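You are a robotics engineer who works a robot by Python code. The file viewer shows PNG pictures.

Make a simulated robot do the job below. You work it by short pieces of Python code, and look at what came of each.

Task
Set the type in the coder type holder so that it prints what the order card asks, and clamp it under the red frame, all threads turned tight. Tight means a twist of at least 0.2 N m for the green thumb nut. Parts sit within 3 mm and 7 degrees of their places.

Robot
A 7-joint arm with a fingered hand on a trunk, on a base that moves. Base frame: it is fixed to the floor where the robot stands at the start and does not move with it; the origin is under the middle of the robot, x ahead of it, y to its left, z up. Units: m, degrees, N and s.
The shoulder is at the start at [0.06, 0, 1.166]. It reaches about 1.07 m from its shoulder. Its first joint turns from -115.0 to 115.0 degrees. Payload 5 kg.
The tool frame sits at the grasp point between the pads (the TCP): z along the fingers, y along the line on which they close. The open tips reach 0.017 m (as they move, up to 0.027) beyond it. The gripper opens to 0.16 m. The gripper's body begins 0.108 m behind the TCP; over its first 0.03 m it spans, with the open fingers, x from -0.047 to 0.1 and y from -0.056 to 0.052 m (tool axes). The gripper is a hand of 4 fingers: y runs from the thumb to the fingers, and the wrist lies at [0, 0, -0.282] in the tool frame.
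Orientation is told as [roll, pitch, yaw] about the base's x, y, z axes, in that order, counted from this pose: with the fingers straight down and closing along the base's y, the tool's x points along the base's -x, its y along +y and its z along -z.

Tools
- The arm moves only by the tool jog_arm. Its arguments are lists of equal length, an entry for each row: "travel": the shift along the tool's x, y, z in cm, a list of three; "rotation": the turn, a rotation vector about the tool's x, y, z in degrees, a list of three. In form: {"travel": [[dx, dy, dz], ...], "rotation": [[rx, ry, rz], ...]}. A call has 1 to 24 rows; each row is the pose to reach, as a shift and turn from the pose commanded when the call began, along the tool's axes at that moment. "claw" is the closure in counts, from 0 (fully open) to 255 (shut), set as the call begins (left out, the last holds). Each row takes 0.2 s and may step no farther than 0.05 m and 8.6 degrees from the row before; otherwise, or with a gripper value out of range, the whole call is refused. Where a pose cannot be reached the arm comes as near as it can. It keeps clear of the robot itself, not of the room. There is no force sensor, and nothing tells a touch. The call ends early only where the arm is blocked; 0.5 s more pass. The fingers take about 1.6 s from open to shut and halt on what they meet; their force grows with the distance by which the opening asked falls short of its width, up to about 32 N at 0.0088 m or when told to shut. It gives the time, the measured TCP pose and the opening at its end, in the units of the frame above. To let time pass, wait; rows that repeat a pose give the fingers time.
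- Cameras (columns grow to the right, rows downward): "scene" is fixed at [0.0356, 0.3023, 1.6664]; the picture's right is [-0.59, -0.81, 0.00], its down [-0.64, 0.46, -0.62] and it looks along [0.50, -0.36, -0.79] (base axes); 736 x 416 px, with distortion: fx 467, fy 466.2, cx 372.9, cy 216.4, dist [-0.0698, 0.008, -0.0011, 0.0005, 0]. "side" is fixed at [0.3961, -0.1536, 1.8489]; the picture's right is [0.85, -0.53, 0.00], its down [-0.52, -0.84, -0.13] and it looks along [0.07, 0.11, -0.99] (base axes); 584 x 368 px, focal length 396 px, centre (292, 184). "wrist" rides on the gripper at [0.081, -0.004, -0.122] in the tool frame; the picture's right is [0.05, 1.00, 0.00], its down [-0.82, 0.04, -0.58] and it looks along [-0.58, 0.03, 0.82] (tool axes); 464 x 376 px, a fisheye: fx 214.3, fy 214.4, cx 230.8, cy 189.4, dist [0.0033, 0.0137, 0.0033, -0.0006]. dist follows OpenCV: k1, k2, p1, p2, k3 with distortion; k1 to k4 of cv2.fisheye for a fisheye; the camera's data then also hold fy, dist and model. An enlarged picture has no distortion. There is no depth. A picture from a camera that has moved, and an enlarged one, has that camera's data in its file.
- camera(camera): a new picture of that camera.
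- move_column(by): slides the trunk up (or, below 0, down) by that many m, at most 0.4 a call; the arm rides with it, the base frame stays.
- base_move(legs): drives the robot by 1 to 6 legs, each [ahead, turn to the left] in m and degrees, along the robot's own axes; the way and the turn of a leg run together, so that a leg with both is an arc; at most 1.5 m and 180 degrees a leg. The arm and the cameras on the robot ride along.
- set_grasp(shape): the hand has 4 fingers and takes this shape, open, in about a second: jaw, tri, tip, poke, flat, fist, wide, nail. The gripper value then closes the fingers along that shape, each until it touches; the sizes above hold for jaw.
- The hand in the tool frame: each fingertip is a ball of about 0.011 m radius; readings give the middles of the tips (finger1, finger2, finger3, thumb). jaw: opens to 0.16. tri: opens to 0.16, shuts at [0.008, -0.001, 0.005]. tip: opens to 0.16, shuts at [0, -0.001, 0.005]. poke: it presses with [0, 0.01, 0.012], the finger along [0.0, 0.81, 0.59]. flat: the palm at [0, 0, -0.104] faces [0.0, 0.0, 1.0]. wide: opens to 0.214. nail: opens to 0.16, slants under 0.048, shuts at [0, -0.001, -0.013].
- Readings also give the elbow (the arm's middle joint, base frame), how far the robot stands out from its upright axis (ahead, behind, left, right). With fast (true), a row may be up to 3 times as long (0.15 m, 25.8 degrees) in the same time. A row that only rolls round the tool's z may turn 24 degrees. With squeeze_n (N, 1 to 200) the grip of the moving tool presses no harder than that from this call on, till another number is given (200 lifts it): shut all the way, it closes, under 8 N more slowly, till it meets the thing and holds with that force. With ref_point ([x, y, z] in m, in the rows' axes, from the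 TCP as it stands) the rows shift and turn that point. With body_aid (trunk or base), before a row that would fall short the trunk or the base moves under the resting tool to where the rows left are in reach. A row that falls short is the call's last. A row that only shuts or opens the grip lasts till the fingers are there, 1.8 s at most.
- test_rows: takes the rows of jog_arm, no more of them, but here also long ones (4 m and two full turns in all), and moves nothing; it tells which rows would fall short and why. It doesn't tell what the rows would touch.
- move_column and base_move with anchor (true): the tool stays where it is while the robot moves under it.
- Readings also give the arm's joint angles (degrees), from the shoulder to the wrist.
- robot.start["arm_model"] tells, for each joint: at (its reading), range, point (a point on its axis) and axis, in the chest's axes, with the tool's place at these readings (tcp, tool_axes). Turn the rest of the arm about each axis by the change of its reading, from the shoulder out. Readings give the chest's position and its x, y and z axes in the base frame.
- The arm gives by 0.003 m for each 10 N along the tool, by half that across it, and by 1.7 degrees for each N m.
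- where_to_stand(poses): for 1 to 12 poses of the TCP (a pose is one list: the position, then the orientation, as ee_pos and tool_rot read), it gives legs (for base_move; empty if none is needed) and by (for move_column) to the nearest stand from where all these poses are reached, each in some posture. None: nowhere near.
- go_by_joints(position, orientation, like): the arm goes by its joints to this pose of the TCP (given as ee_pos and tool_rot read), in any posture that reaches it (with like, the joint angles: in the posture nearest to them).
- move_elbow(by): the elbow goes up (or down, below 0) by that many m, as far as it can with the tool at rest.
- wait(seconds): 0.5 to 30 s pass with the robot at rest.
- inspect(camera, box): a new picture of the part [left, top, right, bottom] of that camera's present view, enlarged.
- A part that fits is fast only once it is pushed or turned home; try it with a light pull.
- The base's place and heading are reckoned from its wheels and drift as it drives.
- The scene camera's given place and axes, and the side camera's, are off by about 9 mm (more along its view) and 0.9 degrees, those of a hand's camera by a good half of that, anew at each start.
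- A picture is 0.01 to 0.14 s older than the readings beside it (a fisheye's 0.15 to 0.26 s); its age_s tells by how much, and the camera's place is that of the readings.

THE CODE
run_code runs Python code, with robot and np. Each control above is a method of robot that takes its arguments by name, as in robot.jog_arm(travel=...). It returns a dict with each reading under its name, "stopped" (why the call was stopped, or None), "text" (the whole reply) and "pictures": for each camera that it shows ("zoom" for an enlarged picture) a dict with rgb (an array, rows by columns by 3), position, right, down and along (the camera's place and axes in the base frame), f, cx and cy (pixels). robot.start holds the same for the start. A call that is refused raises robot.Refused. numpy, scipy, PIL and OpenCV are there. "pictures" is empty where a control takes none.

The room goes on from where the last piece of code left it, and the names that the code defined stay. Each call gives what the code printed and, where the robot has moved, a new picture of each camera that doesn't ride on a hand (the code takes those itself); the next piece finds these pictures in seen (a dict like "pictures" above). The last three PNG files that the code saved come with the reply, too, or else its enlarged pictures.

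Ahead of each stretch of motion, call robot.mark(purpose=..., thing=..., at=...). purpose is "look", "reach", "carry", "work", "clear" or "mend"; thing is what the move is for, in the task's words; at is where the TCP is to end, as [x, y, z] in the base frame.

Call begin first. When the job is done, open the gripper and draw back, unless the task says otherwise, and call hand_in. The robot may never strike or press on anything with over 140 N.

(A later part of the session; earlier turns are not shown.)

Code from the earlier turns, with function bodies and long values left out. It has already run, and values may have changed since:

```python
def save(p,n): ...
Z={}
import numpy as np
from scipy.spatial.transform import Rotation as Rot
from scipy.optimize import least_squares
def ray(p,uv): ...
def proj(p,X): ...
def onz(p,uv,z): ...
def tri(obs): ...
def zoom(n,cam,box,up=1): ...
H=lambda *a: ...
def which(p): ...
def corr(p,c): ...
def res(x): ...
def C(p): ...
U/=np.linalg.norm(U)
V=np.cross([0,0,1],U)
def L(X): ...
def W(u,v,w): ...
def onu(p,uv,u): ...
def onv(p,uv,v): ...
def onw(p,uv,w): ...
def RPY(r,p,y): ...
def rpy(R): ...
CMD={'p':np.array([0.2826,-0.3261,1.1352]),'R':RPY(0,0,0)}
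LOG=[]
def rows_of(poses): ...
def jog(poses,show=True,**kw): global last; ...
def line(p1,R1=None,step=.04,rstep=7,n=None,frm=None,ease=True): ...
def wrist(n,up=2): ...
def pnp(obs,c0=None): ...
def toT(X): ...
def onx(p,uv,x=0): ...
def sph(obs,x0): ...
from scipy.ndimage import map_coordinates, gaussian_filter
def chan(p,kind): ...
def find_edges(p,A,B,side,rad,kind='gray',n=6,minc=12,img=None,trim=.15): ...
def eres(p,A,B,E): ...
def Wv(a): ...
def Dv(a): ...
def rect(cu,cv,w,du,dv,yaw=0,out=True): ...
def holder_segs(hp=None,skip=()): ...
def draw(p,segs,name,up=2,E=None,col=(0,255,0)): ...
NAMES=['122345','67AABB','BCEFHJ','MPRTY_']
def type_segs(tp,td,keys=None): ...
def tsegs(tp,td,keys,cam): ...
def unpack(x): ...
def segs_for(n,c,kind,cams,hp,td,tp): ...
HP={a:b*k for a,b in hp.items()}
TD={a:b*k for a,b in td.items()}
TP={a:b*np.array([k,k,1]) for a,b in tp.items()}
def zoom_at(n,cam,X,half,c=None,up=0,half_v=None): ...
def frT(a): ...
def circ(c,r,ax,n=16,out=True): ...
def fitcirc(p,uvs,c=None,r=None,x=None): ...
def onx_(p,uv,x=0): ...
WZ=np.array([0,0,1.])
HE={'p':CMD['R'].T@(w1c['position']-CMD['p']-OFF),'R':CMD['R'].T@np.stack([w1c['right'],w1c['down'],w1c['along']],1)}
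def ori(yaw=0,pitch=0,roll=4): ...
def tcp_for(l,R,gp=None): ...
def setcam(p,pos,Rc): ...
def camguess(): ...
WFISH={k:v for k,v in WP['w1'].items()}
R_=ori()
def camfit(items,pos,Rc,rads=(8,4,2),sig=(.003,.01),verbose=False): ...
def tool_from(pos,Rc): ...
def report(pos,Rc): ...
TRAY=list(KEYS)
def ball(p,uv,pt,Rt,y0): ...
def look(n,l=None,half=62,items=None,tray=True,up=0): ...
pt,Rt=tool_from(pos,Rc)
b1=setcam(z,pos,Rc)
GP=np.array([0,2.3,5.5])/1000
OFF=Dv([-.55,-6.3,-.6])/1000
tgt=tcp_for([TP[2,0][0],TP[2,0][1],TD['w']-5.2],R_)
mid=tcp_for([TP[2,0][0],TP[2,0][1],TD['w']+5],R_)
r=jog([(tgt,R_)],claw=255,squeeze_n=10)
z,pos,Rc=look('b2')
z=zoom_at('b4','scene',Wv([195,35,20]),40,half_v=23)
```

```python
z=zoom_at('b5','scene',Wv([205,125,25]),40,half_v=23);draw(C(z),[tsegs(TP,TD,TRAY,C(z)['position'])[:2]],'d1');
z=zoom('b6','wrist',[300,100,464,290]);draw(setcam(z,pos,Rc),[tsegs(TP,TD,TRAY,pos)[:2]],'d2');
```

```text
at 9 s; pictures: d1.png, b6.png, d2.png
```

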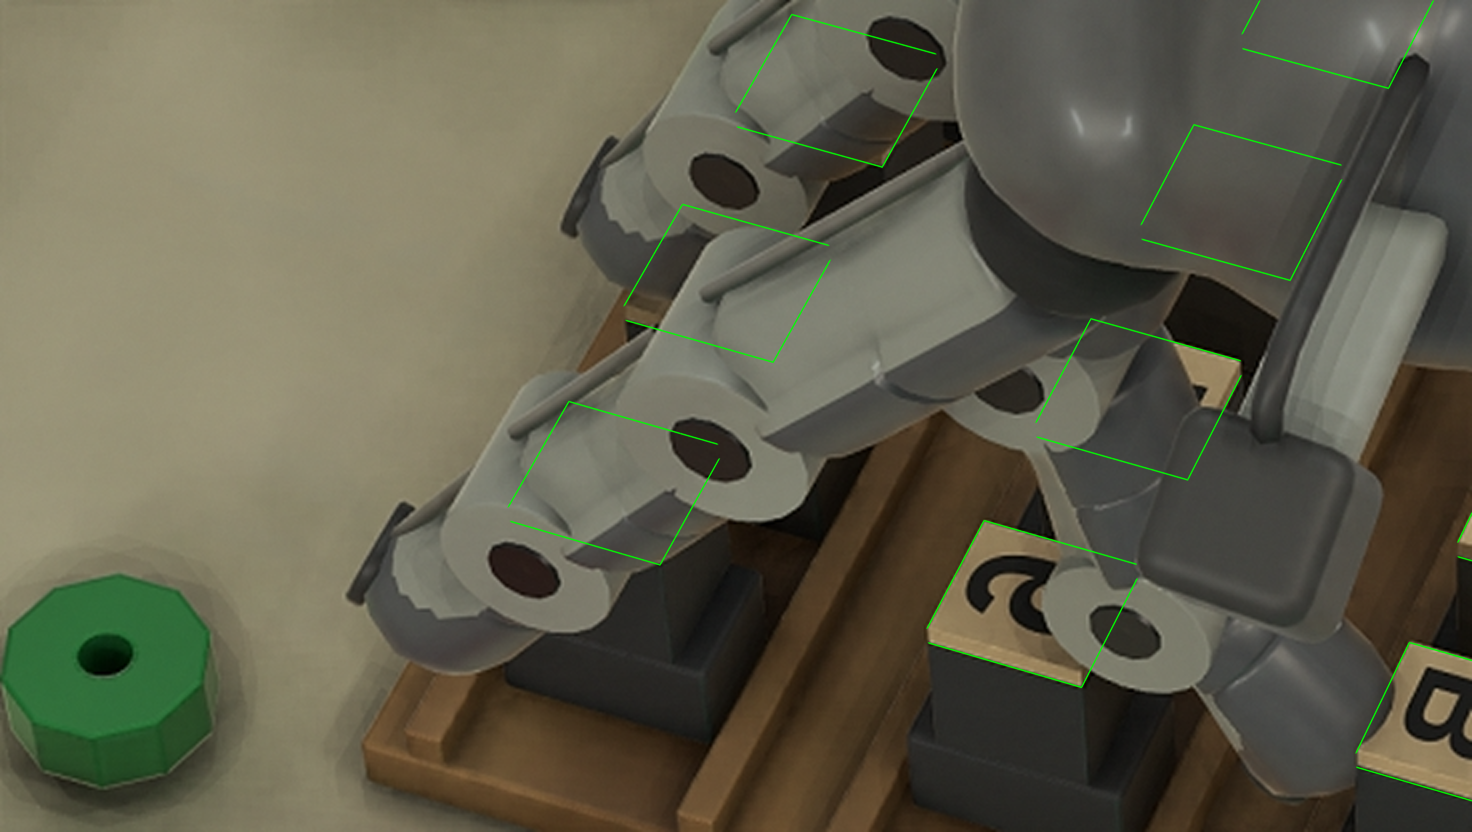

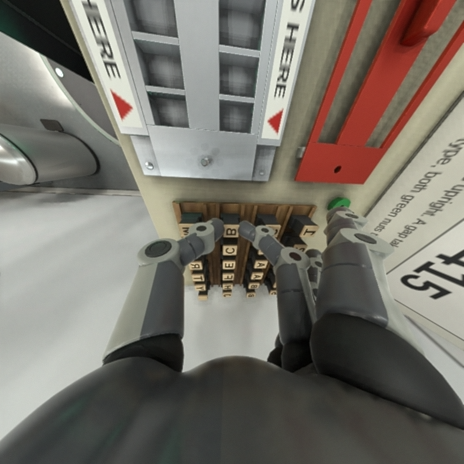

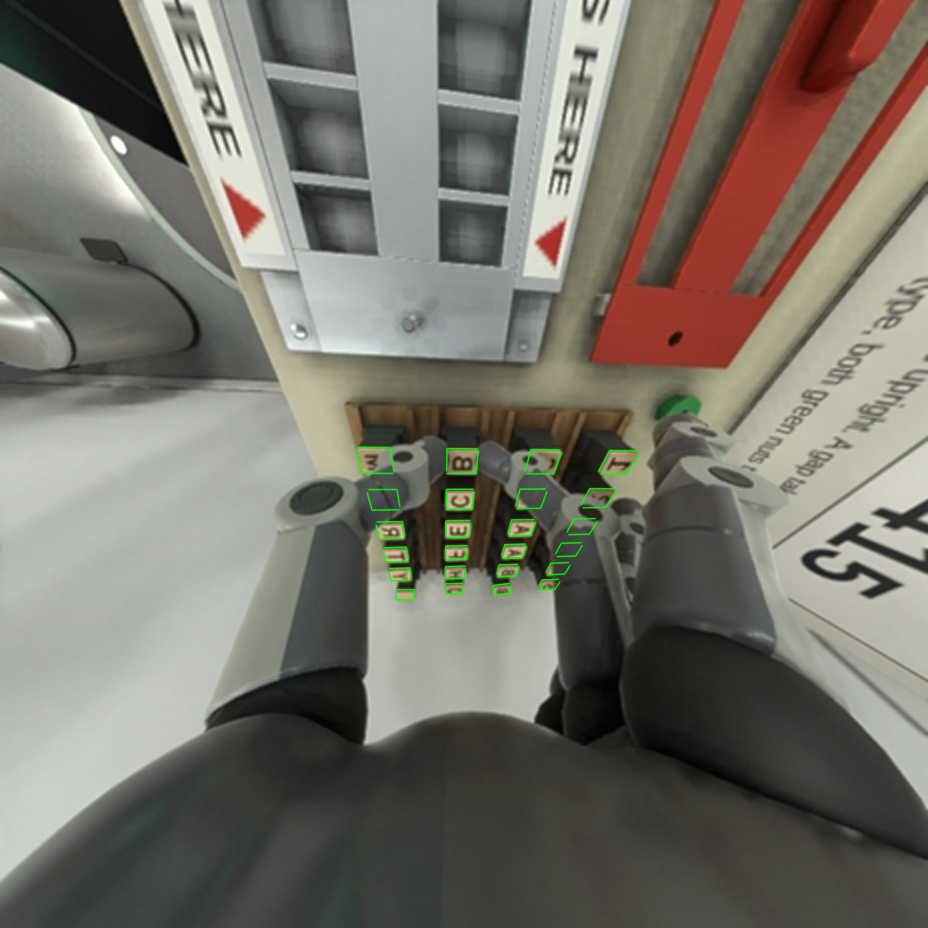

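```python
def path(vias,R1=None,rad=.015,vmax=.040,acc=.016,rspan=(0,1),rmax=7.,settle=0,frm=None,end_acc=None):
    p0,Ra=frm if frm is not None else (CMD['p'],CMD['R']);R1=Ra if R1 is None else R1
    P=[p0]+[np.array(v) for v in vias];pts=[P[0]]
    for i in range(1,len(P)-1):
        a,b=P[i]-P[i-1],P[i+1]-P[i];la,lb=np.linalg.norm(a),np.linalg.norm(b)
        if la<1e-6 or lb<1e-6: continue
        r_=min(rad,la*.5,lb*.5);s,e=P[i]-a/la*r_,P[i]+b/lb*r_
        pts+=[(1-t)**2*s+2*t*(1-t)*P[i]+t*t*e for t in np.linspace(0,1,9)]
    pts=np.array(pts+[P[-1]]);d=np.r_[0,np.cumsum(np.linalg.norm(np.diff(pts,axis=0),axis=1))];T=d[-1]
    rv=Rot.from_matrix(Ra.T@R1).as_rotvec();ang=np.degrees(np.linalg.norm(rv))
    S=np.linspace(0,T,600);X=np.stack([np.interp(S,d,pts[:,i]) for i in range(3)],1)
    tg=np.gradient(X,S,axis=0);kap=np.linalg.norm(np.gradient(tg,S,axis=0),axis=1)
    v=np.minimum(vmax,np.sqrt(1.3*acc/(kap+1e-6)))
    a_=np.clip((S/T-rspan[0])/(rspan[1]-rspan[0]),0,1);a_=.5*a_+.5*(3*a_**2-2*a_**3)
    v=np.minimum(v,rmax/(np.gradient(a_,S)*ang+1e-9));v[0]=v[-1]=1e-4;ds=S[1]
    for i in range(1,len(v)): v[i]=min(v[i],np.sqrt(v[i-1]**2+2*acc*ds))
    for i in range(len(v)-2,-1,-1): v[i]=min(v[i],np.sqrt(v[i+1]**2+2*(end_acc or acc*.6)*ds))
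    t=np.r_[0,np.cumsum(2*ds/(v[1:]+v[:-1]))];n=int(np.ceil(t[-1]));s=np.interp(np.arange(1,n+1)/n*t[-1],t,S)
    out=[(np.array([np.interp(x,d,pts[:,i]) for i in range(3)]),Ra@Rot.from_rotvec(rv*np.interp(x,S,a_)).as_matrix()) for x in s]
    out[-1]=(P[-1],R1)
    return out+[out[-1]]*settle
def pocket(line_,k): return np.array([(4-k)*HP['pitch'],HP['cv']*(1 if line_==1 else -1)])
TRAY.remove((2,0))
pk=pocket(2,0);tgt=tcp_for([*pk,33],R_);up=CMD['p']+WZ*.046;ov=tgt.copy();ov[2]=up[2]
ps_=path([up,ov,tgt],settle=1);print(len(ps_),[L(p).round(0).tolist() for p,_ in ps_])
robot.mark(purpose='carry',thing='type B',at=tcp_for([*pk,18.5],R_).tolist())
r=jog(ps_);print(r['fingertips'])
pos,Rc=camguess();wg=setcam(WFISH,pos,Rc);G=CMD['p']+OFF+CMD['R']@GP
z=zoom_at('c1','wrist',G-WZ*.014,45,wg,up=2);z2=zoom_at('c2','wrist',Wv([40,0,0]),75,wg)
pos,Rc=camfit([(q,lambda c:holder_segs(skip=[(-1,0)]),'gray') for q in(z,z2)],pos,Rc,rads=(12,5,2),verbose=True);report(pos,Rc)
draw(setcam(z2,pos,Rc),[holder_segs()[:2]],'d2');zs=zoom_at('c3','scene',G-WZ*.014,35,half_v=20,up=2)
```

```text
14 [[196.0, 32.0, 30.0], [196.0, 32.0, 49.0], [195.0, 31.0, 60.0], [190.0, 29.0, 67.0], [180.0, 24.0, 68.0], [159.0, 12.0, 68.0], [131.0, -2.0, 68.0], [111.0, -13.0, 68.0], [99.0, -19.0, 68.0], [92.0, -23.0, 64.0], [89.0, -24.0, 56.0], [89.0, -24.0, 44.0], [89.0, -24.0, 39.0], [89.0, -24.0, 39.0]]
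t 12.0 stop None L [ 88.4 -24.3  39.1] err [-0.2  0.1  0.2] rot [-0.1  0.1 -0.3] w 0.0148 j [-26.6, 15.3, -30.4, 138.8, 15.4, 30.8, -64.6]
[[0.0297, 0.0939, 0.0048], [-0.0001, 0.0166, 0.0061], [-0.0302, 0.0937, 0.0044], [0.0003, -0.0206, 0.0041]]
camfit n 214 inl 202 med 0.13
pinch at [ 88.06 -27.44  35.11] seen-cmd [-0.53 -5.74  1.51] rot [ 0.27  0.16 -0.2 ]
at 12 s; pictures: scene, side, c1.png, d2.png, c3.png
```

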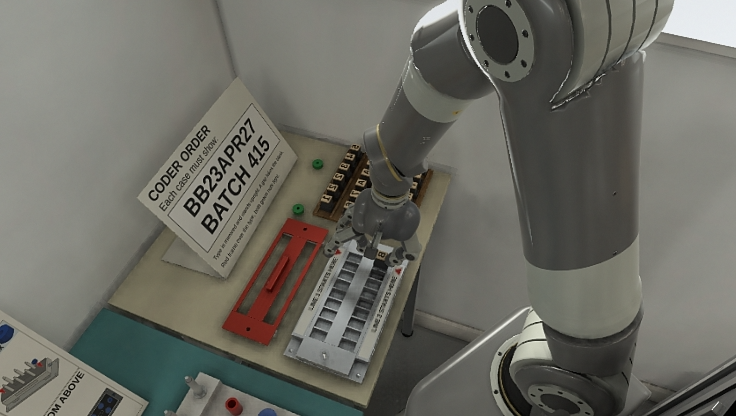

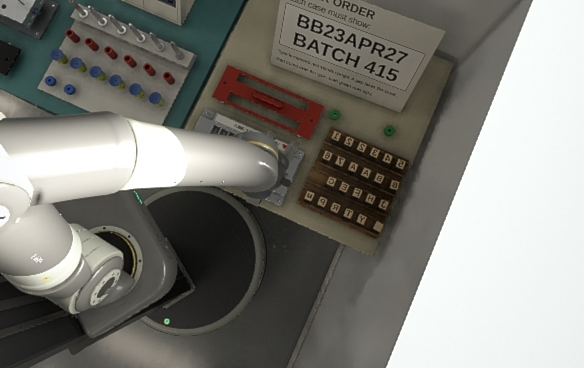

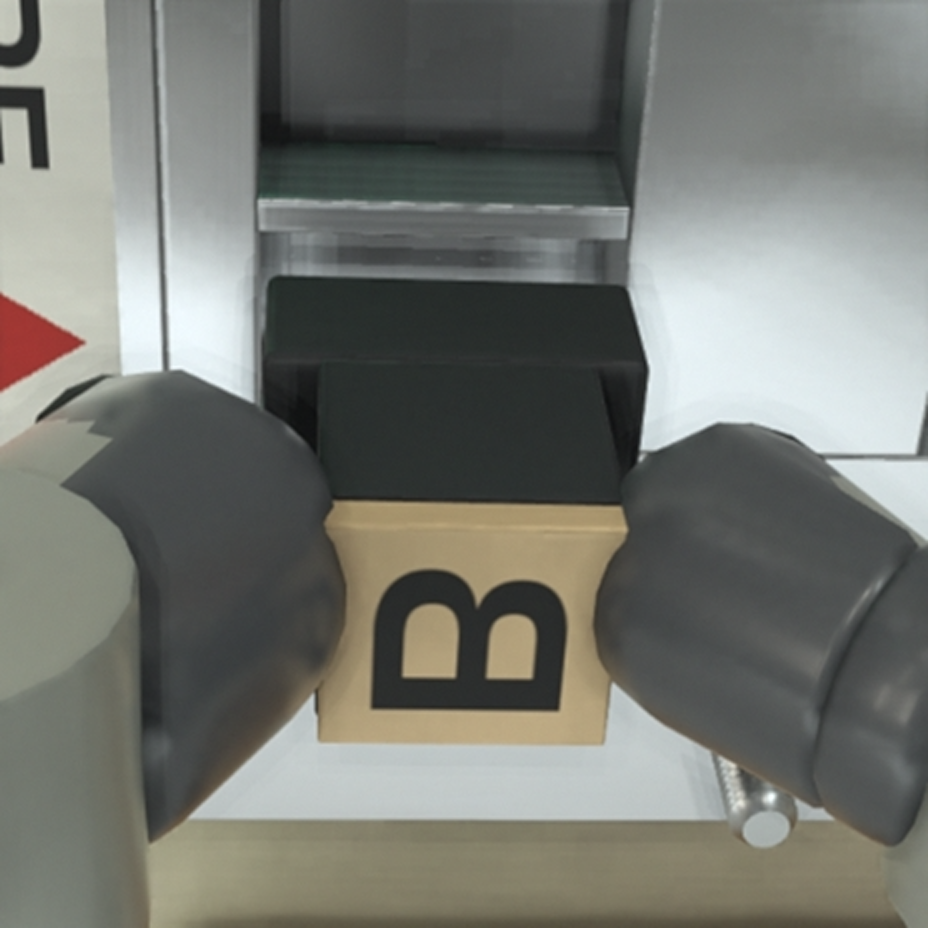

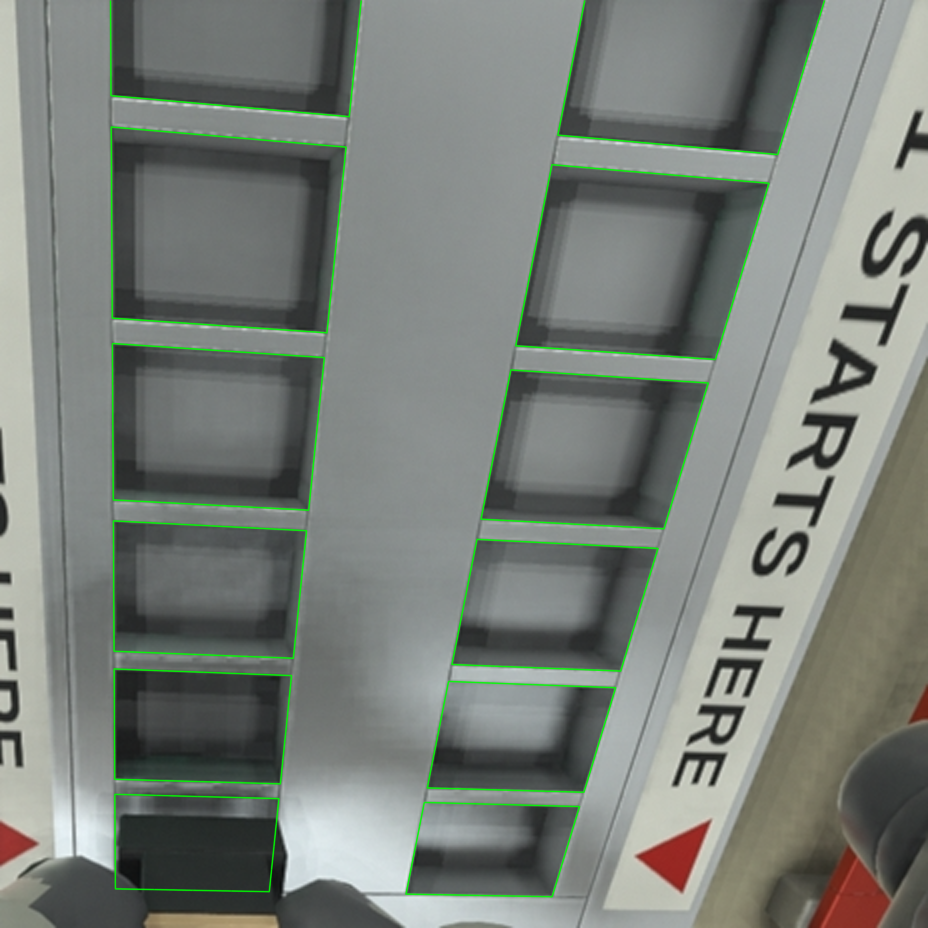

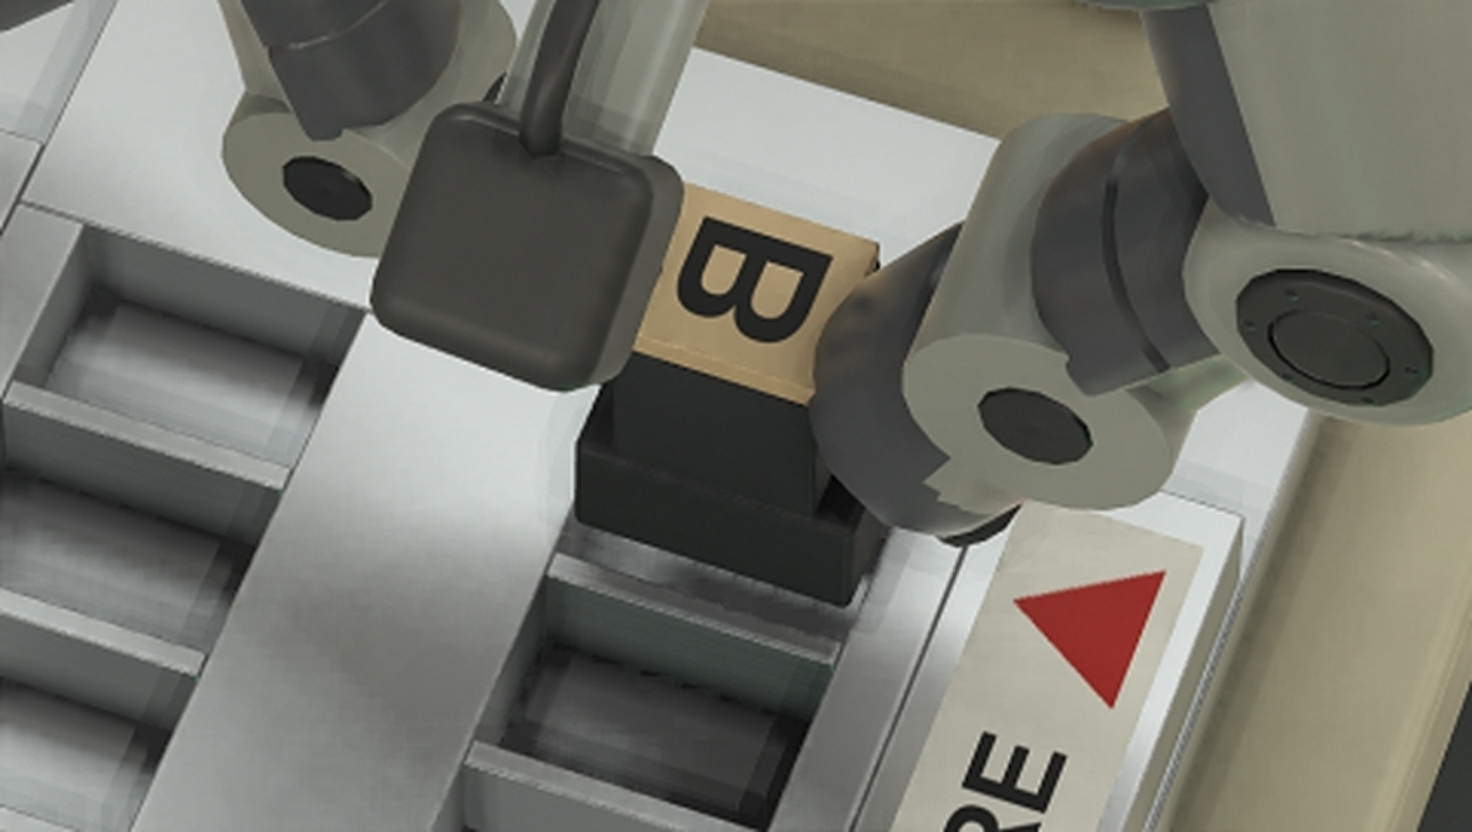

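```python
pg,Rg,_=LOG[-2]
def onxp(p,uv,x,pt,Rt):
    d=ray(p,uv)[0];n=Rt[:,0];t=(pt+n*x/1000-p['position'])@n/(d@n);return (Rt.T@(p['position']+t*d-pt)*1000).round(1)
print('age',Z['b6']['age_s'],Z['b5']['age_s'])
print('wrist',onxp(setcam(Z['b6'],pg+Rg@HE['p'],Rg@HE['R']),H(703,429),41.5,pg,Rg),onxp(setcam(Z['b6'],pg+Rg@HE['p'],Rg@HE['R']),H(735,474),42,pg,Rg))
print('scene',onxp(C(Z['b5']),H(524,570),41.5,pg+OFF,Rg),onxp(C(Z['b5']),H(710,450),42,pg+OFF,Rg))
r=robot.wait(seconds=.5);print(r['fingertips'],r['gripper_width'])
pos,Rc=camguess();wg=setcam(WFISH,pos,Rc)
z=zoom_at('c1','wrist',G-WZ*.014,45,wg,up=2);z2=zoom_at('c2','wrist',Wv([40,0,0]),75,wg)
pos,Rc=camfit([(q,lambda c:holder_segs(skip=[(-1,0)]),'gray') for q in(z,z2)],pos,Rc,rads=(12,5,2),verbose=True);report(pos,Rc)
zs=zoom_at('c3','scene',G-WZ*.014,35,half_v=20,up=2)
```

```text
age 0.198 0.079
wrist [ 41.5 110.3 -22.8] [ 42.   87.2 -58.8]
scene [ 41.5 102.3 -26.5] [ 42.   79.  -60.1]
[[0.0297, 0.0939, 0.0048], [-0.0001, 0.0166, 0.0061], [-0.0302, 0.0937, 0.0044], [0.0003, -0.0206, 0.0041]] 0.0148
camfit n 212 inl 201 med 0.13
pinch at [ 88.26 -28.34  33.55] seen-cmd [-0.33 -6.65 -0.05] rot [ 0.41  0.13 -0.21]
at 13 s; pictures: scene, side, c1.png, c3.png
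```

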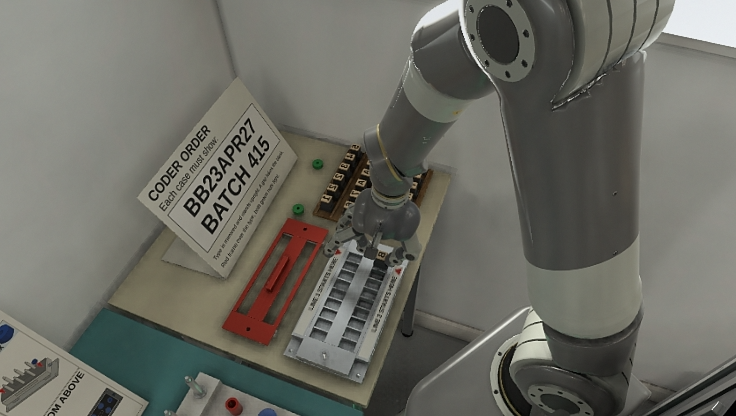

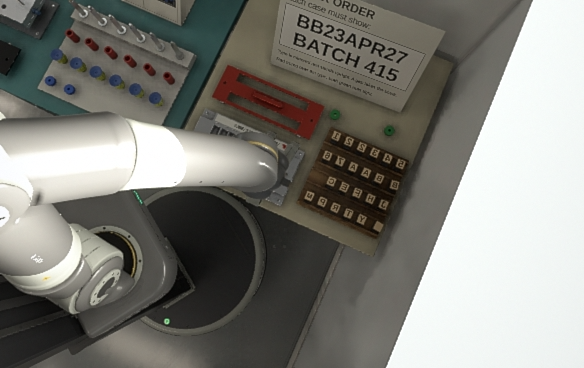

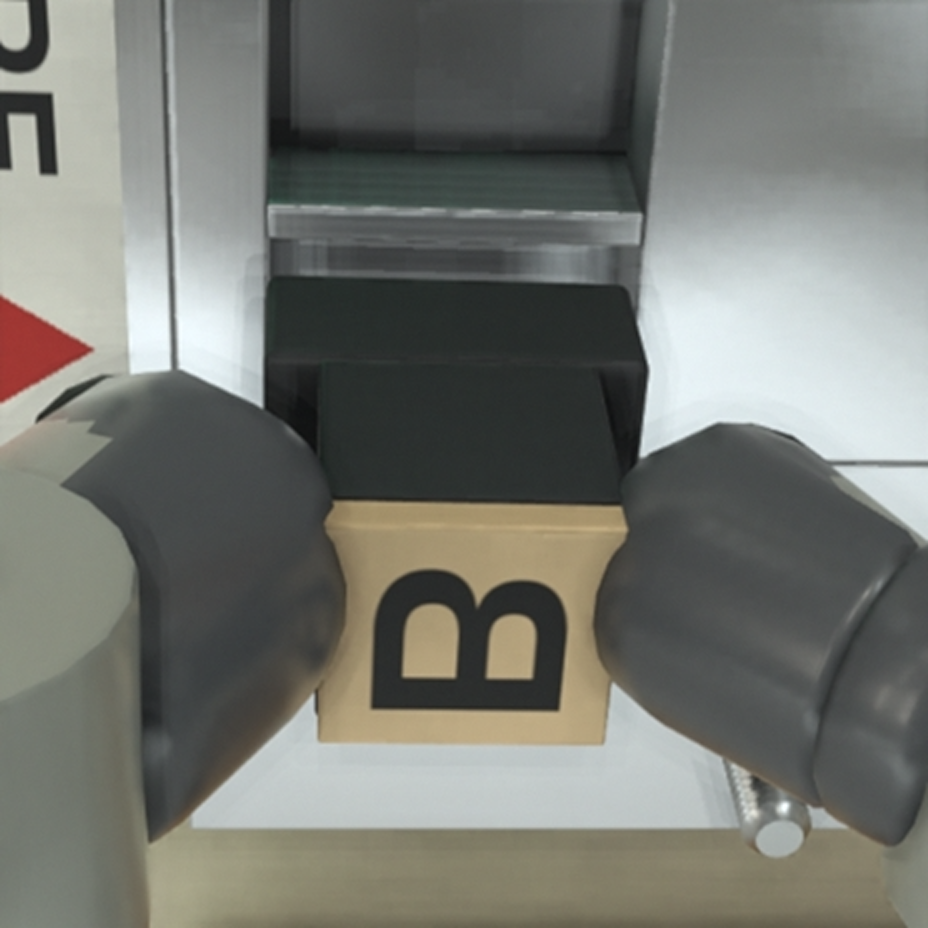

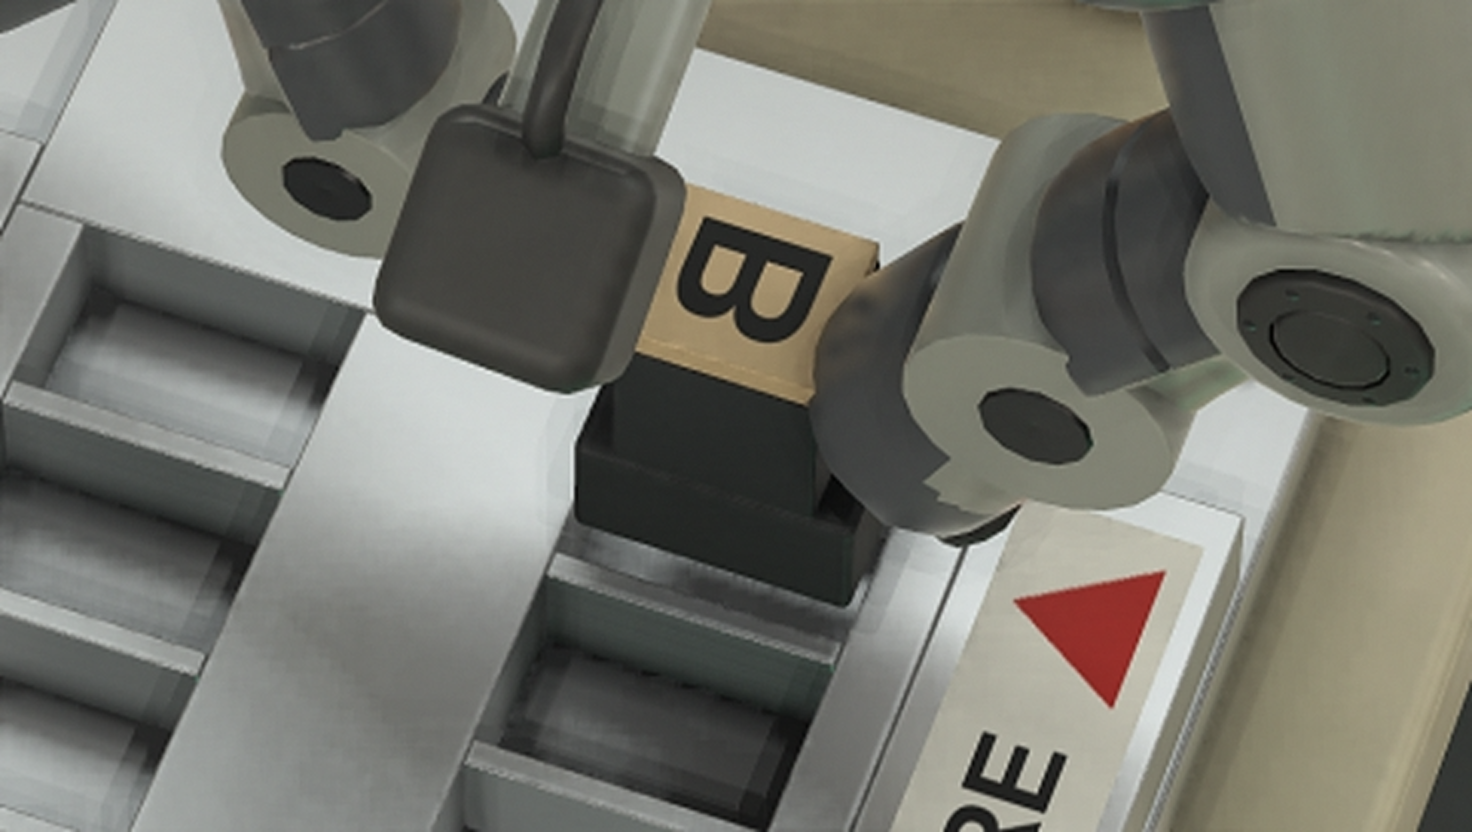

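```python
_chan=chan
def chan(p,kind):
    if kind=='chroma':
        if '_chroma' not in p: a=p['rgb'].astype(float);p['_chroma']=gaussian_filter(a[...,0]-a[...,2],.7)
        return p['_chroma']
    return _chan(p,kind)
BL=np.stack([U,V,WZ],1)
PD=dict(fu=17.6,fv=27.6,h=34.,hs=20.)
def piece_segs(pos,R,pd=None):
    pd=pd or PD;a,b,c=TD['du']/2,TD['dv']/2,TD['cap'];fa,fb,h,hs=pd['fu']/2,pd['fv']/2,pd['h'],pd['hs']
    ch=[((a,-b,0),(a,b,0),(-1,0,0)),((-a,-b,-c),(-a,b,-c),(0,0,1)),((a*.7,-b,0),(a,-b,0),(0,1,0)),((a*.7,b,0),(a,b,0),(0,-1,0))]
    gr=[((-fa,-fb,-h),(-fa,fb,-h),(0,0,-1)),((-fa,-fb,-h+1),(-fa,-fb,-hs-1),(0,-1,0)),((-fa,fb,-h+1),(-fa,fb,-hs-1),(0,1,0))]
    out={}
    for k,l in(('chroma',ch),('gray',gr)):
        l=np.array(l,float);out[k]=(pos+l[:,0]@R.T/1000,pos+l[:,1]@R.T/1000,l[:,2]@R.T)
    return out
def piecefit(pics,p0,R0_,rads=(14,6,3),sp=(.001,.002,.0006),sr=(.05,.04,.08),verbose=True,pd=None):
    x=np.zeros(6)
    def pose(x): return p0+BL@x[:3],Rot.from_rotvec(BL@x[3:]).as_matrix()@R0_
    for rad in rads:
        D=[]
        for p,z,use in pics:
            for k,(A,B,S) in piece_segs(*pose(x),pd).items():
                E=find_edges(p,A,B,S,rad*(1 if which(z)=='wrist' else .7),k,n=9,img=z,minc=10,trim=.1)
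                if use is not None: E=E[np.isin(E[:,0],use[k])]
                D.append((p,k,E))
        def f(x):
            sg=piece_segs(*pose(x),pd);return np.concatenate([eres(p,*sg[k][:2],E)/(.15*rad) for p,k,E in D])
        def g(x):
            r=f(x);return np.r_[x[:3]/sp,x[3:]/sr,np.sign(r)*np.sqrt(np.log1p(r*r))*.6]
        s=least_squares(g,x,x_scale=.001);x=s.x
    pp,R=pose(x);e=f(x)*.15*rad
    if verbose:
        rv=BL.T@Rot.from_matrix(R@BL.T).as_rotvec(degrees=True)
        print('piece top',L(pp).round(2),'foot',L(pp-R[:,2]*PD['h']/1000).round(2),'rot',rv.round(2),'n',len(e),'inl',(abs(e)<.8).sum(),'dx',(x[:3]*1000).round(2))
    return pp,R,D
# dimensions from the type standing in the tray (picture b2, pose known)
zb=Z['b2'];pb,Rb=camfit([(q,lambda c:tsegs(TP,TD,TRAY,c),'beige') for q in(Z['b2'],Z['b2_2'])],pg+OFF+Rg@HE['p'],Rg@HE['R'],rads=(12,5,2))
pbc=setcam(zb,pb,Rb);ptop=Wv([*TP[2,0][:2],TD['w']])
print('foot corners',[onu(pbc,H(*uv),TP[2,0][0]-8.8) for uv in[(323,301),(577,307),(319,360),(590,366)]])
ptb,Rtb=tool_from(pb,Rb);INH=(Rtb.T@(ptop-ptb),Rtb.T@BL);print('in hand',INH[0]*1000)
pt,Rt=tool_from(pos,Rc);c1=setcam(Z['c1'],pos,Rc);c3=C(Z['c3'])
for pics in([(c1,Z['c1'],None)],[(c1,Z['c1'],None),(c3,Z['c3'],{'chroma':[0,1],'gray':[0,2]})]):
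    pp,Rp,D=piecefit(pics,pt+Rt@INH[0],Rt@INH[1])
    print([(k,[np.median(eres(p,*piece_segs(pp,Rp)[k][:2],E[E[:,0]==i])).round(1) for i in np.unique(E[:,0])]) for p,k,E in D])
sg=[v[:2] for v in piece_segs(pp,Rp).values()]
draw(c1,sg+[holder_segs()[:2]],'d1');draw(c3,sg+[holder_segs()[:2]],'d2')
z=zoom('d3','side',[295,120,420,245]);draw(C(z),[tsegs(TP,TD,TRAY,C(z)['position'])[:2]],'d3');
```

```text
foot corners [array([186.3,  14. , -13.3]), array([186.3,  41.7, -13.2]), array([186.3,  13.9,   0.4]), array([186.3,  41.3,   0.6])]
in hand [-0.6415  2.321   0.2308]
piece top [ 88.62 -28.73  39.48] foot [ 87.84 -28.99   5.49] rot [-0.46  1.32 -0.65] n 62 inl 61 dx [-0.29  0.    0.68]
[('chroma', [np.float64(0.2), np.float64(0.1), np.float64(0.1), np.float64(0.1)]), ('gray', [np.float64(-0.2), np.float64(0.2), np.float64(0.6)])]
piece top [ 88.54 -28.78  39.56] foot [ 87.77 -28.88   5.57] rot [-0.17  1.3  -0.33] n 97 inl 82 dx [-0.37 -0.05  0.76]
[('chroma', [np.float64(0.4), np.float64(-0.1), np.float64(-0.0), np.float64(0.0)]), ('gray', [np.float64(0.0), np.float64(0.0), np.float64(1.1)]), ('chroma', [np.float64(-0.3), np.float64(0.6)]), ('gray', [np.float64(-1.6), np.float64(-0.1)])]
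at 13 s; pictures: d1.png, d2.png, d3.png
```

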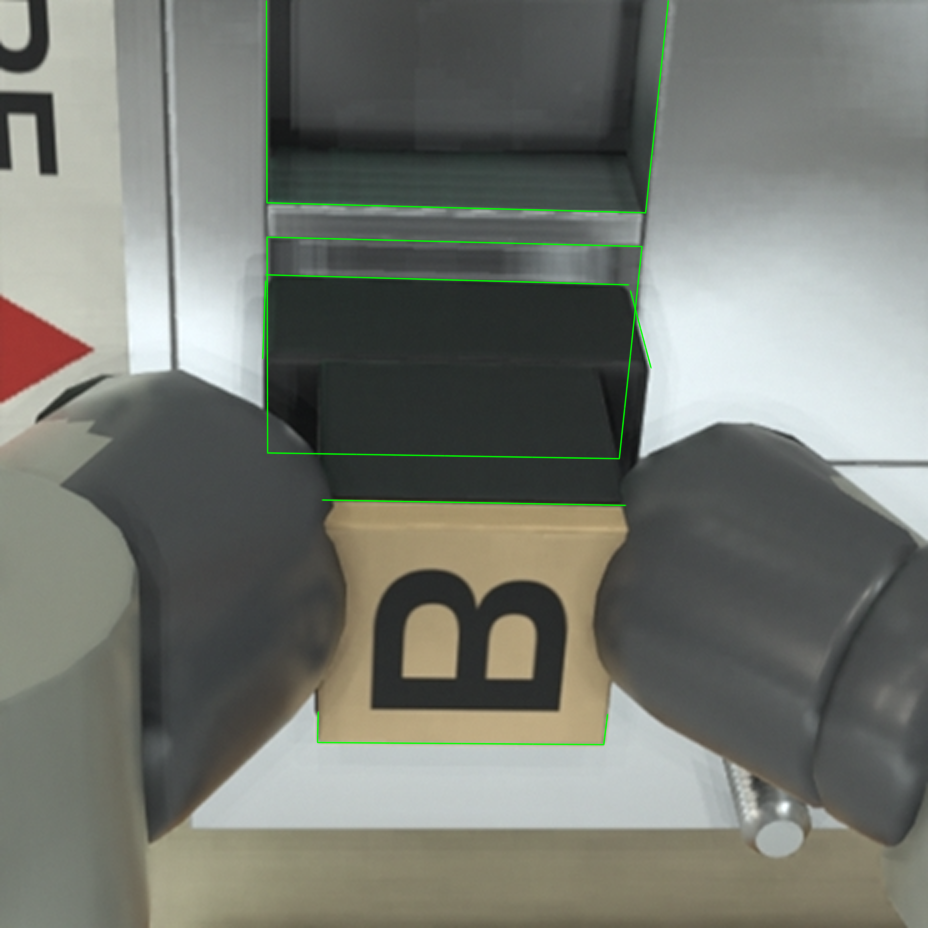

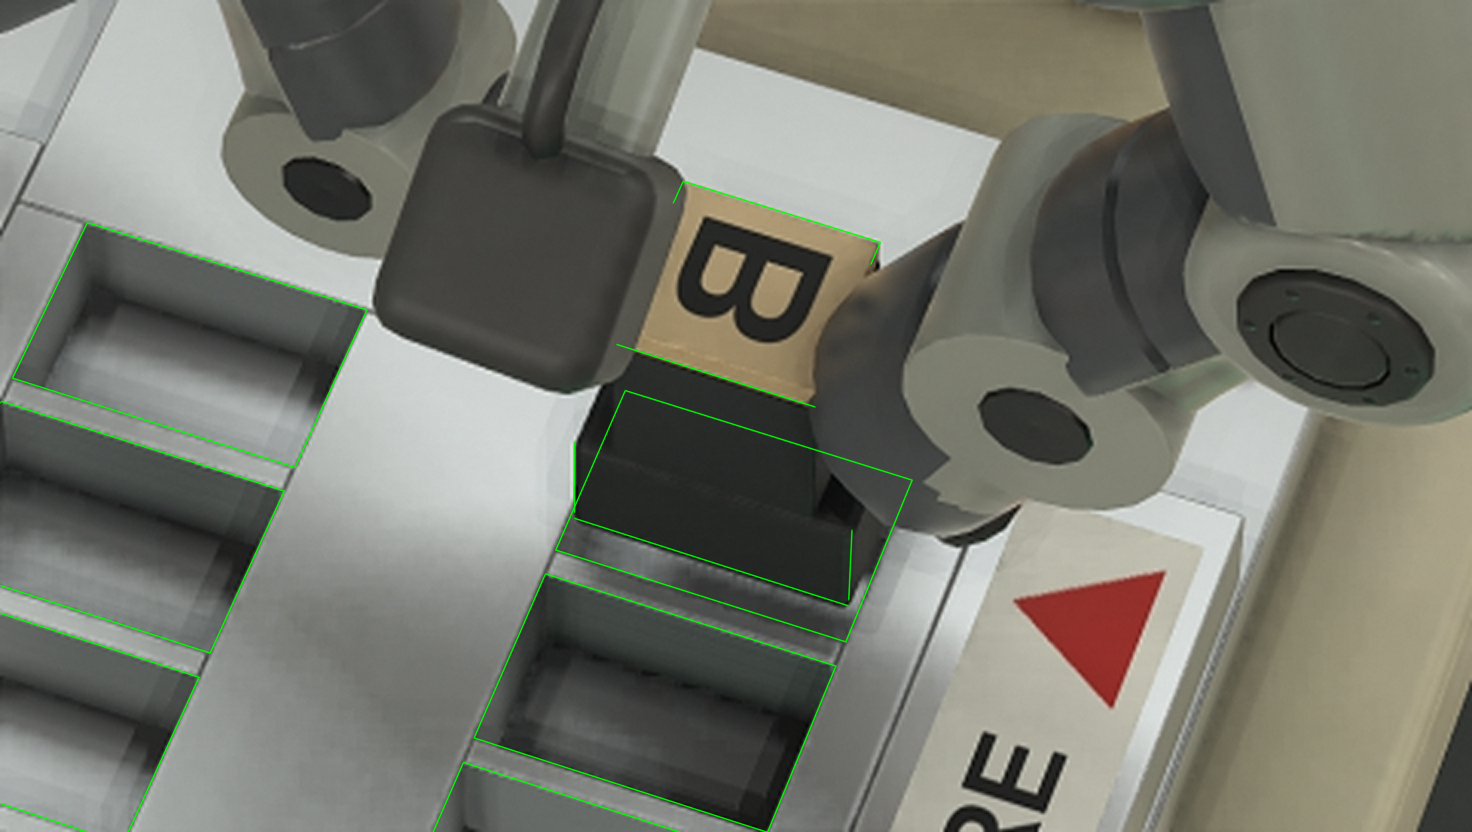

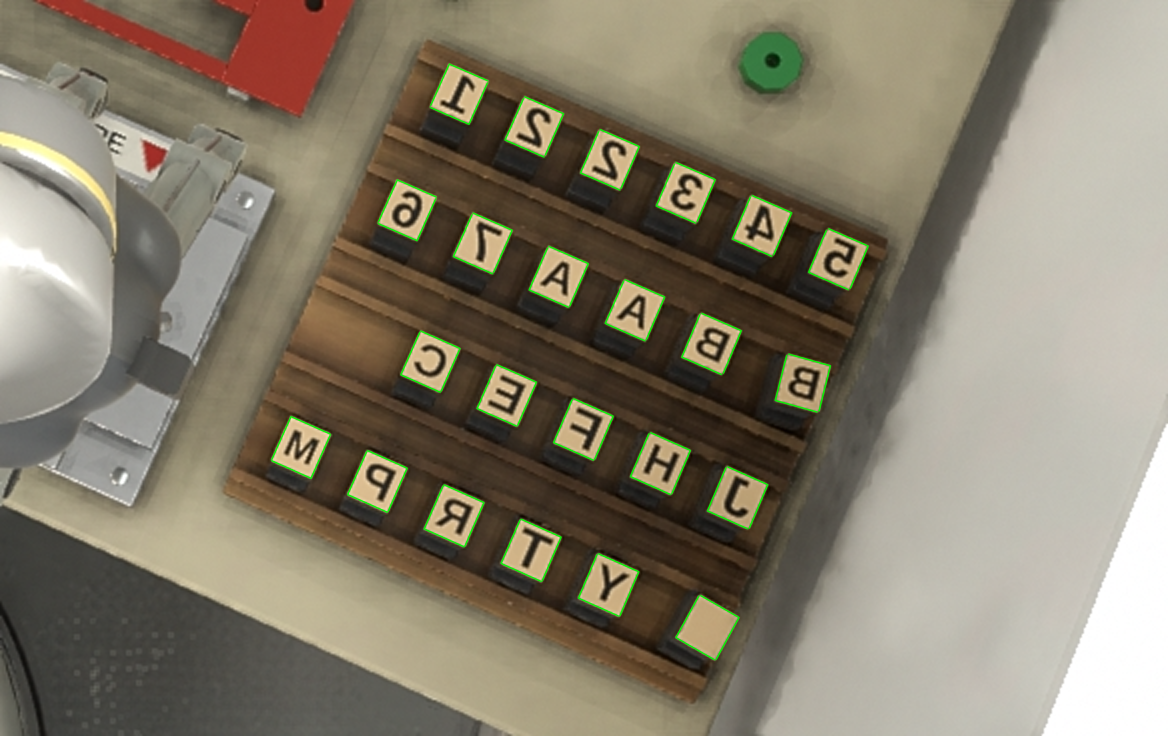

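```python
PD.update(h=34.85,fv=27.5,hs=21.)
pp,Rp,D=piecefit([(c1,Z['c1'],None),(c3,Z['c3'],{'chroma':[0,1],'gray':[0,2]})],pt+Rt@INH[0],Rt@INH[1])
def insert_rows(pp,Rp,pk,floor=-9.7,fix_rot=True):
    foot=pp-Rp[:,2]*PD['h']/1000
    dR=Rot.from_matrix(BL@Rp.T);rv=dR.as_rotvec(degrees=True)
    rv=rv if (fix_rot and np.linalg.norm(rv)>1.0) else np.zeros(3);dR=Rot.from_rotvec(rv,degrees=True).as_matrix()
    Rn=dR@CMD['R'];arm=foot-(CMD['p']+OFF);miss=Wv([*pk,0])-foot
    def at(w): return (CMD['p']+arm-dR@arm+miss+WZ*w/1000,Rn)
    w0=L(foot)[2];print('correct',(BL.T@miss*1000).round(2)[:2],'rot',(BL.T@rv).round(1))
    return [at(w) for w in(max(w0-1,3.),2.,-.5,-4.5,-8.,floor)]
r=jog(insert_rows(pp,Rp,pk))
INH=(Rt.T@(pp-pt),Rt.T@Rp)
def hlook(skip,name='d1',extra=()):
    pos,Rc=camguess();wg=setcam(WFISH,pos,Rc);G=CMD['p']+OFF+CMD['R']@GP
    z=zoom_at('c1','wrist',G-WZ*.014,45,wg);z2=zoom_at('c2','wrist',G-U*.04-WZ*.03,80,wg)
    pos,Rc=camfit([(q,lambda c:holder_segs(skip=skip),'gray') for q in(z,z2)],pos,Rc,rads=(12,5,2),verbose=True);report(pos,Rc)
    return z,pos,Rc
z,pos,Rc=hlook([(-1,0)]);pt,Rt=tool_from(pos,Rc);c1=setcam(z,pos,Rc)
pp,Rp,D=piecefit([(c1,z,{'chroma':[0,1,2,3],'gray':[]})],pt+Rt@INH[0],Rt@INH[1])
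draw(c1,[v[:2] for v in piece_segs(pp,Rp).values()],'d1');zs=zoom_at('c3','scene',pp-WZ*.014,35,half_v=20,up=2)
```

```text
piece top [ 88.55 -28.78  39.55] foot [ 87.94 -28.93   4.7 ] rot [-0.25  1.   -0.34] n 98 inl 84 dx [-0.37 -0.05  0.75]
correct [0.11 0.94] rot [ 0.2 -1.   0.3]
t 14.0 stop None L [ 87.3 -23.4  25.7] err [-0.8  0.2  1.2] rot [ 0.3  0.2 -0.1] w 0.0148 j [-25.1, 17.2, -28.1, 139.5, 19.1, 26.9, -66.0]
camfit n 165 inl 146 med 0.18
pinch at [ 88.03 -26.94  19.85] seen-cmd [-0.17 -6.06  0.65] rot [ 0.49  0.28 -0.08]
piece top [ 88.32 -27.5   25.83] foot [ 88.03 -27.36  -9.02] rot [0.23 0.47 0.3 ] n 36 inl 36 dx [ 0.09 -0.09 -0.02]
at 14 s; pictures: scene, side, d1.png, c3.png
```

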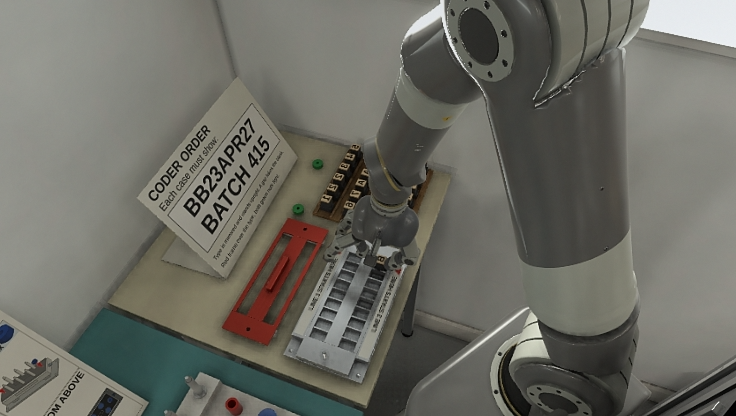

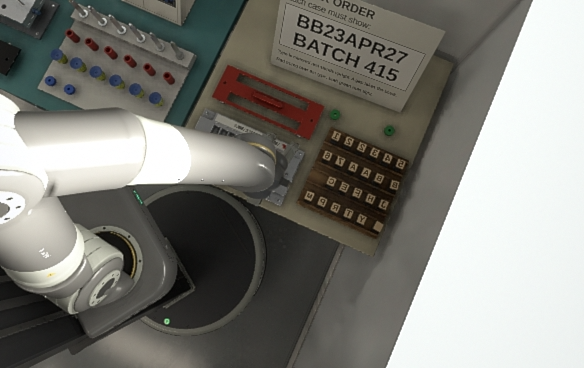

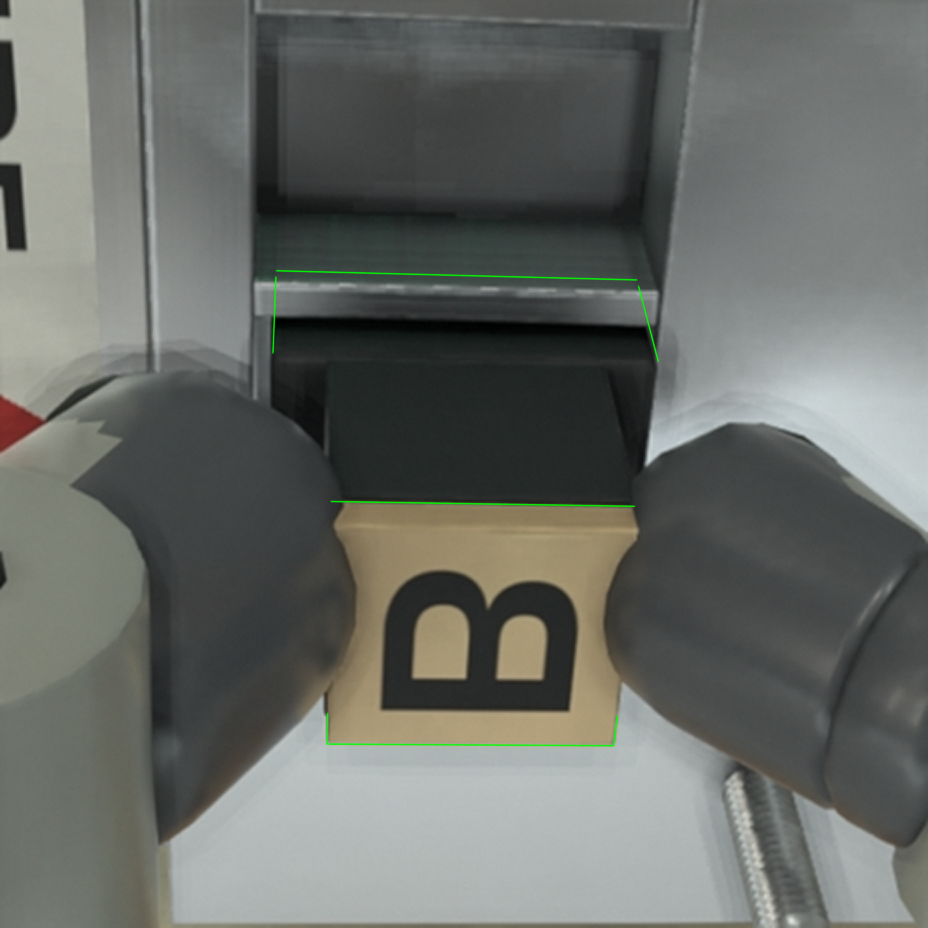

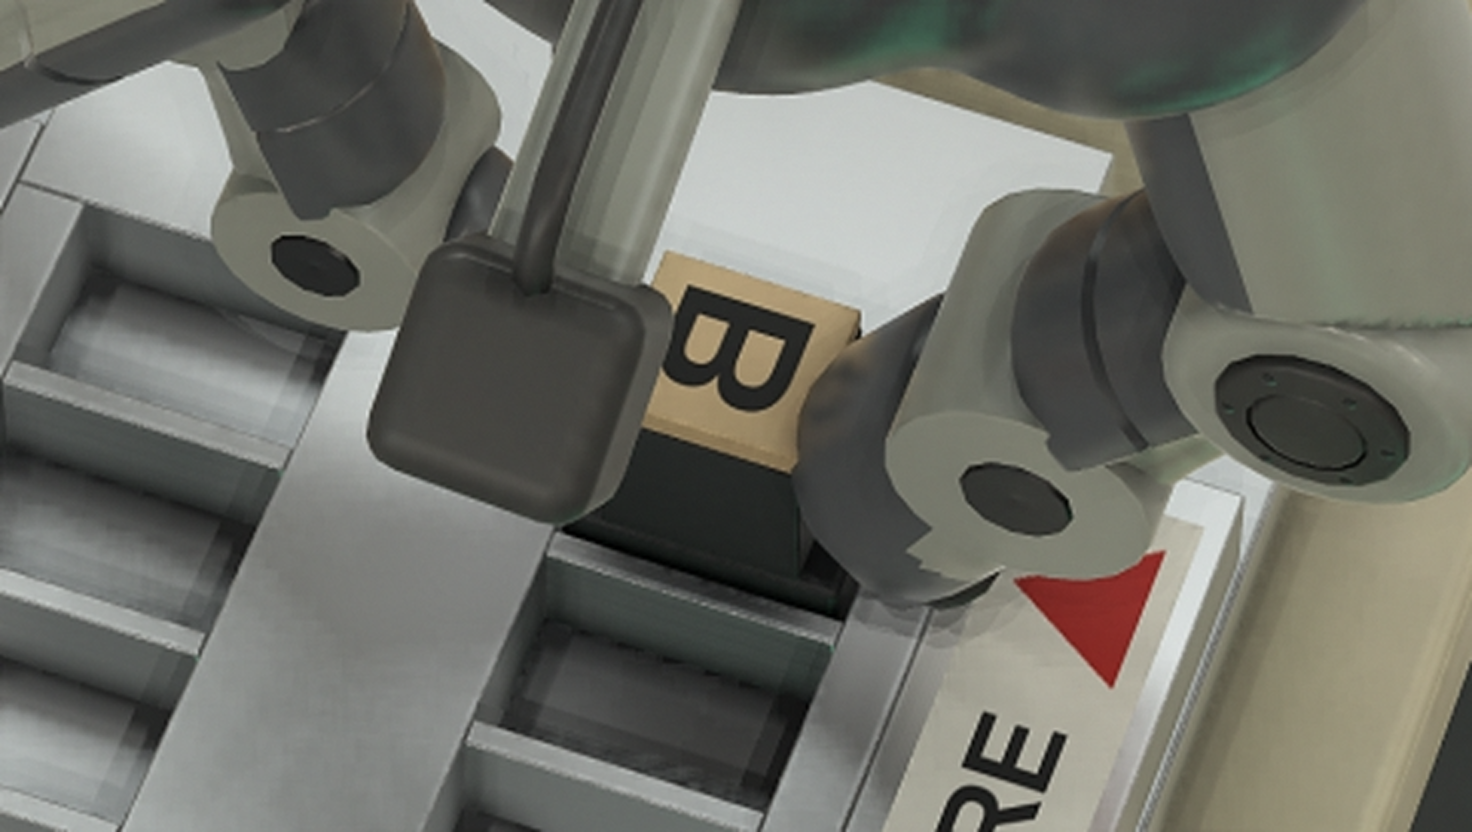

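```python
OFF=Dv([-.5,-6.4,-.3])/1000;OPEN=213
PLACED={}
def release():
    robot.mark(purpose='clear',thing=CUR['name'],at=CMD['p'].tolist())
    r=jog([(CMD['p'],CMD['R'])],claw=OPEN,show=False);PLACED[CUR['slot']]=CUR['name'];print('released t',r['clock'],r['gripper_width'],r['fingertips'])
def reach(key,slot,pitch=0,roll=5,depth=5.5,yaw=None,hover=0):
    global CUR
    ch=NAMES[key[0]][key[1]];CUR=dict(key=key,slot=slot,name='type '+ch if ch!='_' else 'blank type',pitch=pitch,roll=roll)
    t=TP[key];yaw=t[2] if yaw is None else yaw;R=ori(yaw,pitch,roll);CUR['yaw']=yaw
    g=tcp_for([t[0],t[1],TD['w']-depth],R);CUR['g']=g;pre=g-V*.0007+WZ*(.0006+hover/1000)
    z=max(CMD['p'][2],g[2])+.036;a=CMD['p'].copy();a[2]=z;b=pre.copy();b[2]=z
    ps=path([a,b,pre],R,rad=.014,rspan=(.15,.8),end_acc=.007)
    robot.mark(purpose='reach',thing=CUR['name'],at=g.tolist());r=jog(ps);print(len(ps),r['fingertips'])
    z,pos,Rc=look('b1');draw(setcam(z,pos,Rc),[tsegs(TP,TD,TRAY,pos)[:2]],'d1')
CUR=dict(name='type B',slot=(2,0))
release();reach((1,2),(2,1))
z=zoom_at('c3','scene',Wv([80,-10,15]),45,half_v=26,up=2)
```

```text
released t 15.3 0.0258 [[0.0299, 0.117, -0.0095], [-0.0002, 0.0246, 0.0068], [-0.0295, 0.1178, -0.0084], [0.0003, -0.0258, 0.0045]]
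t 18.7 stop None L [265.4  86.3  22. ] err [ 1.8  1.3 -0.4] rot [-0.3 -0.1  0.2] w 0.0258 j [-10.3, 37.9, -26.3, 104.5, 17.5, 47.5, -79.8]
15 [[0.0297, 0.1247, -0.0148], [-0.0002, 0.0246, 0.0068], [-0.0303, 0.1246, -0.0157], [0.0003, -0.0258, 0.0045]]
camfit n 352 inl 338 med 0.18
pinch at [263.08  81.43  17.24] seen-cmd [-0.51 -6.3   0.13] rot [ 0.17 -0.19  0.2 ]
at 19 s; pictures: scene, side, d1.png, c3.png
```

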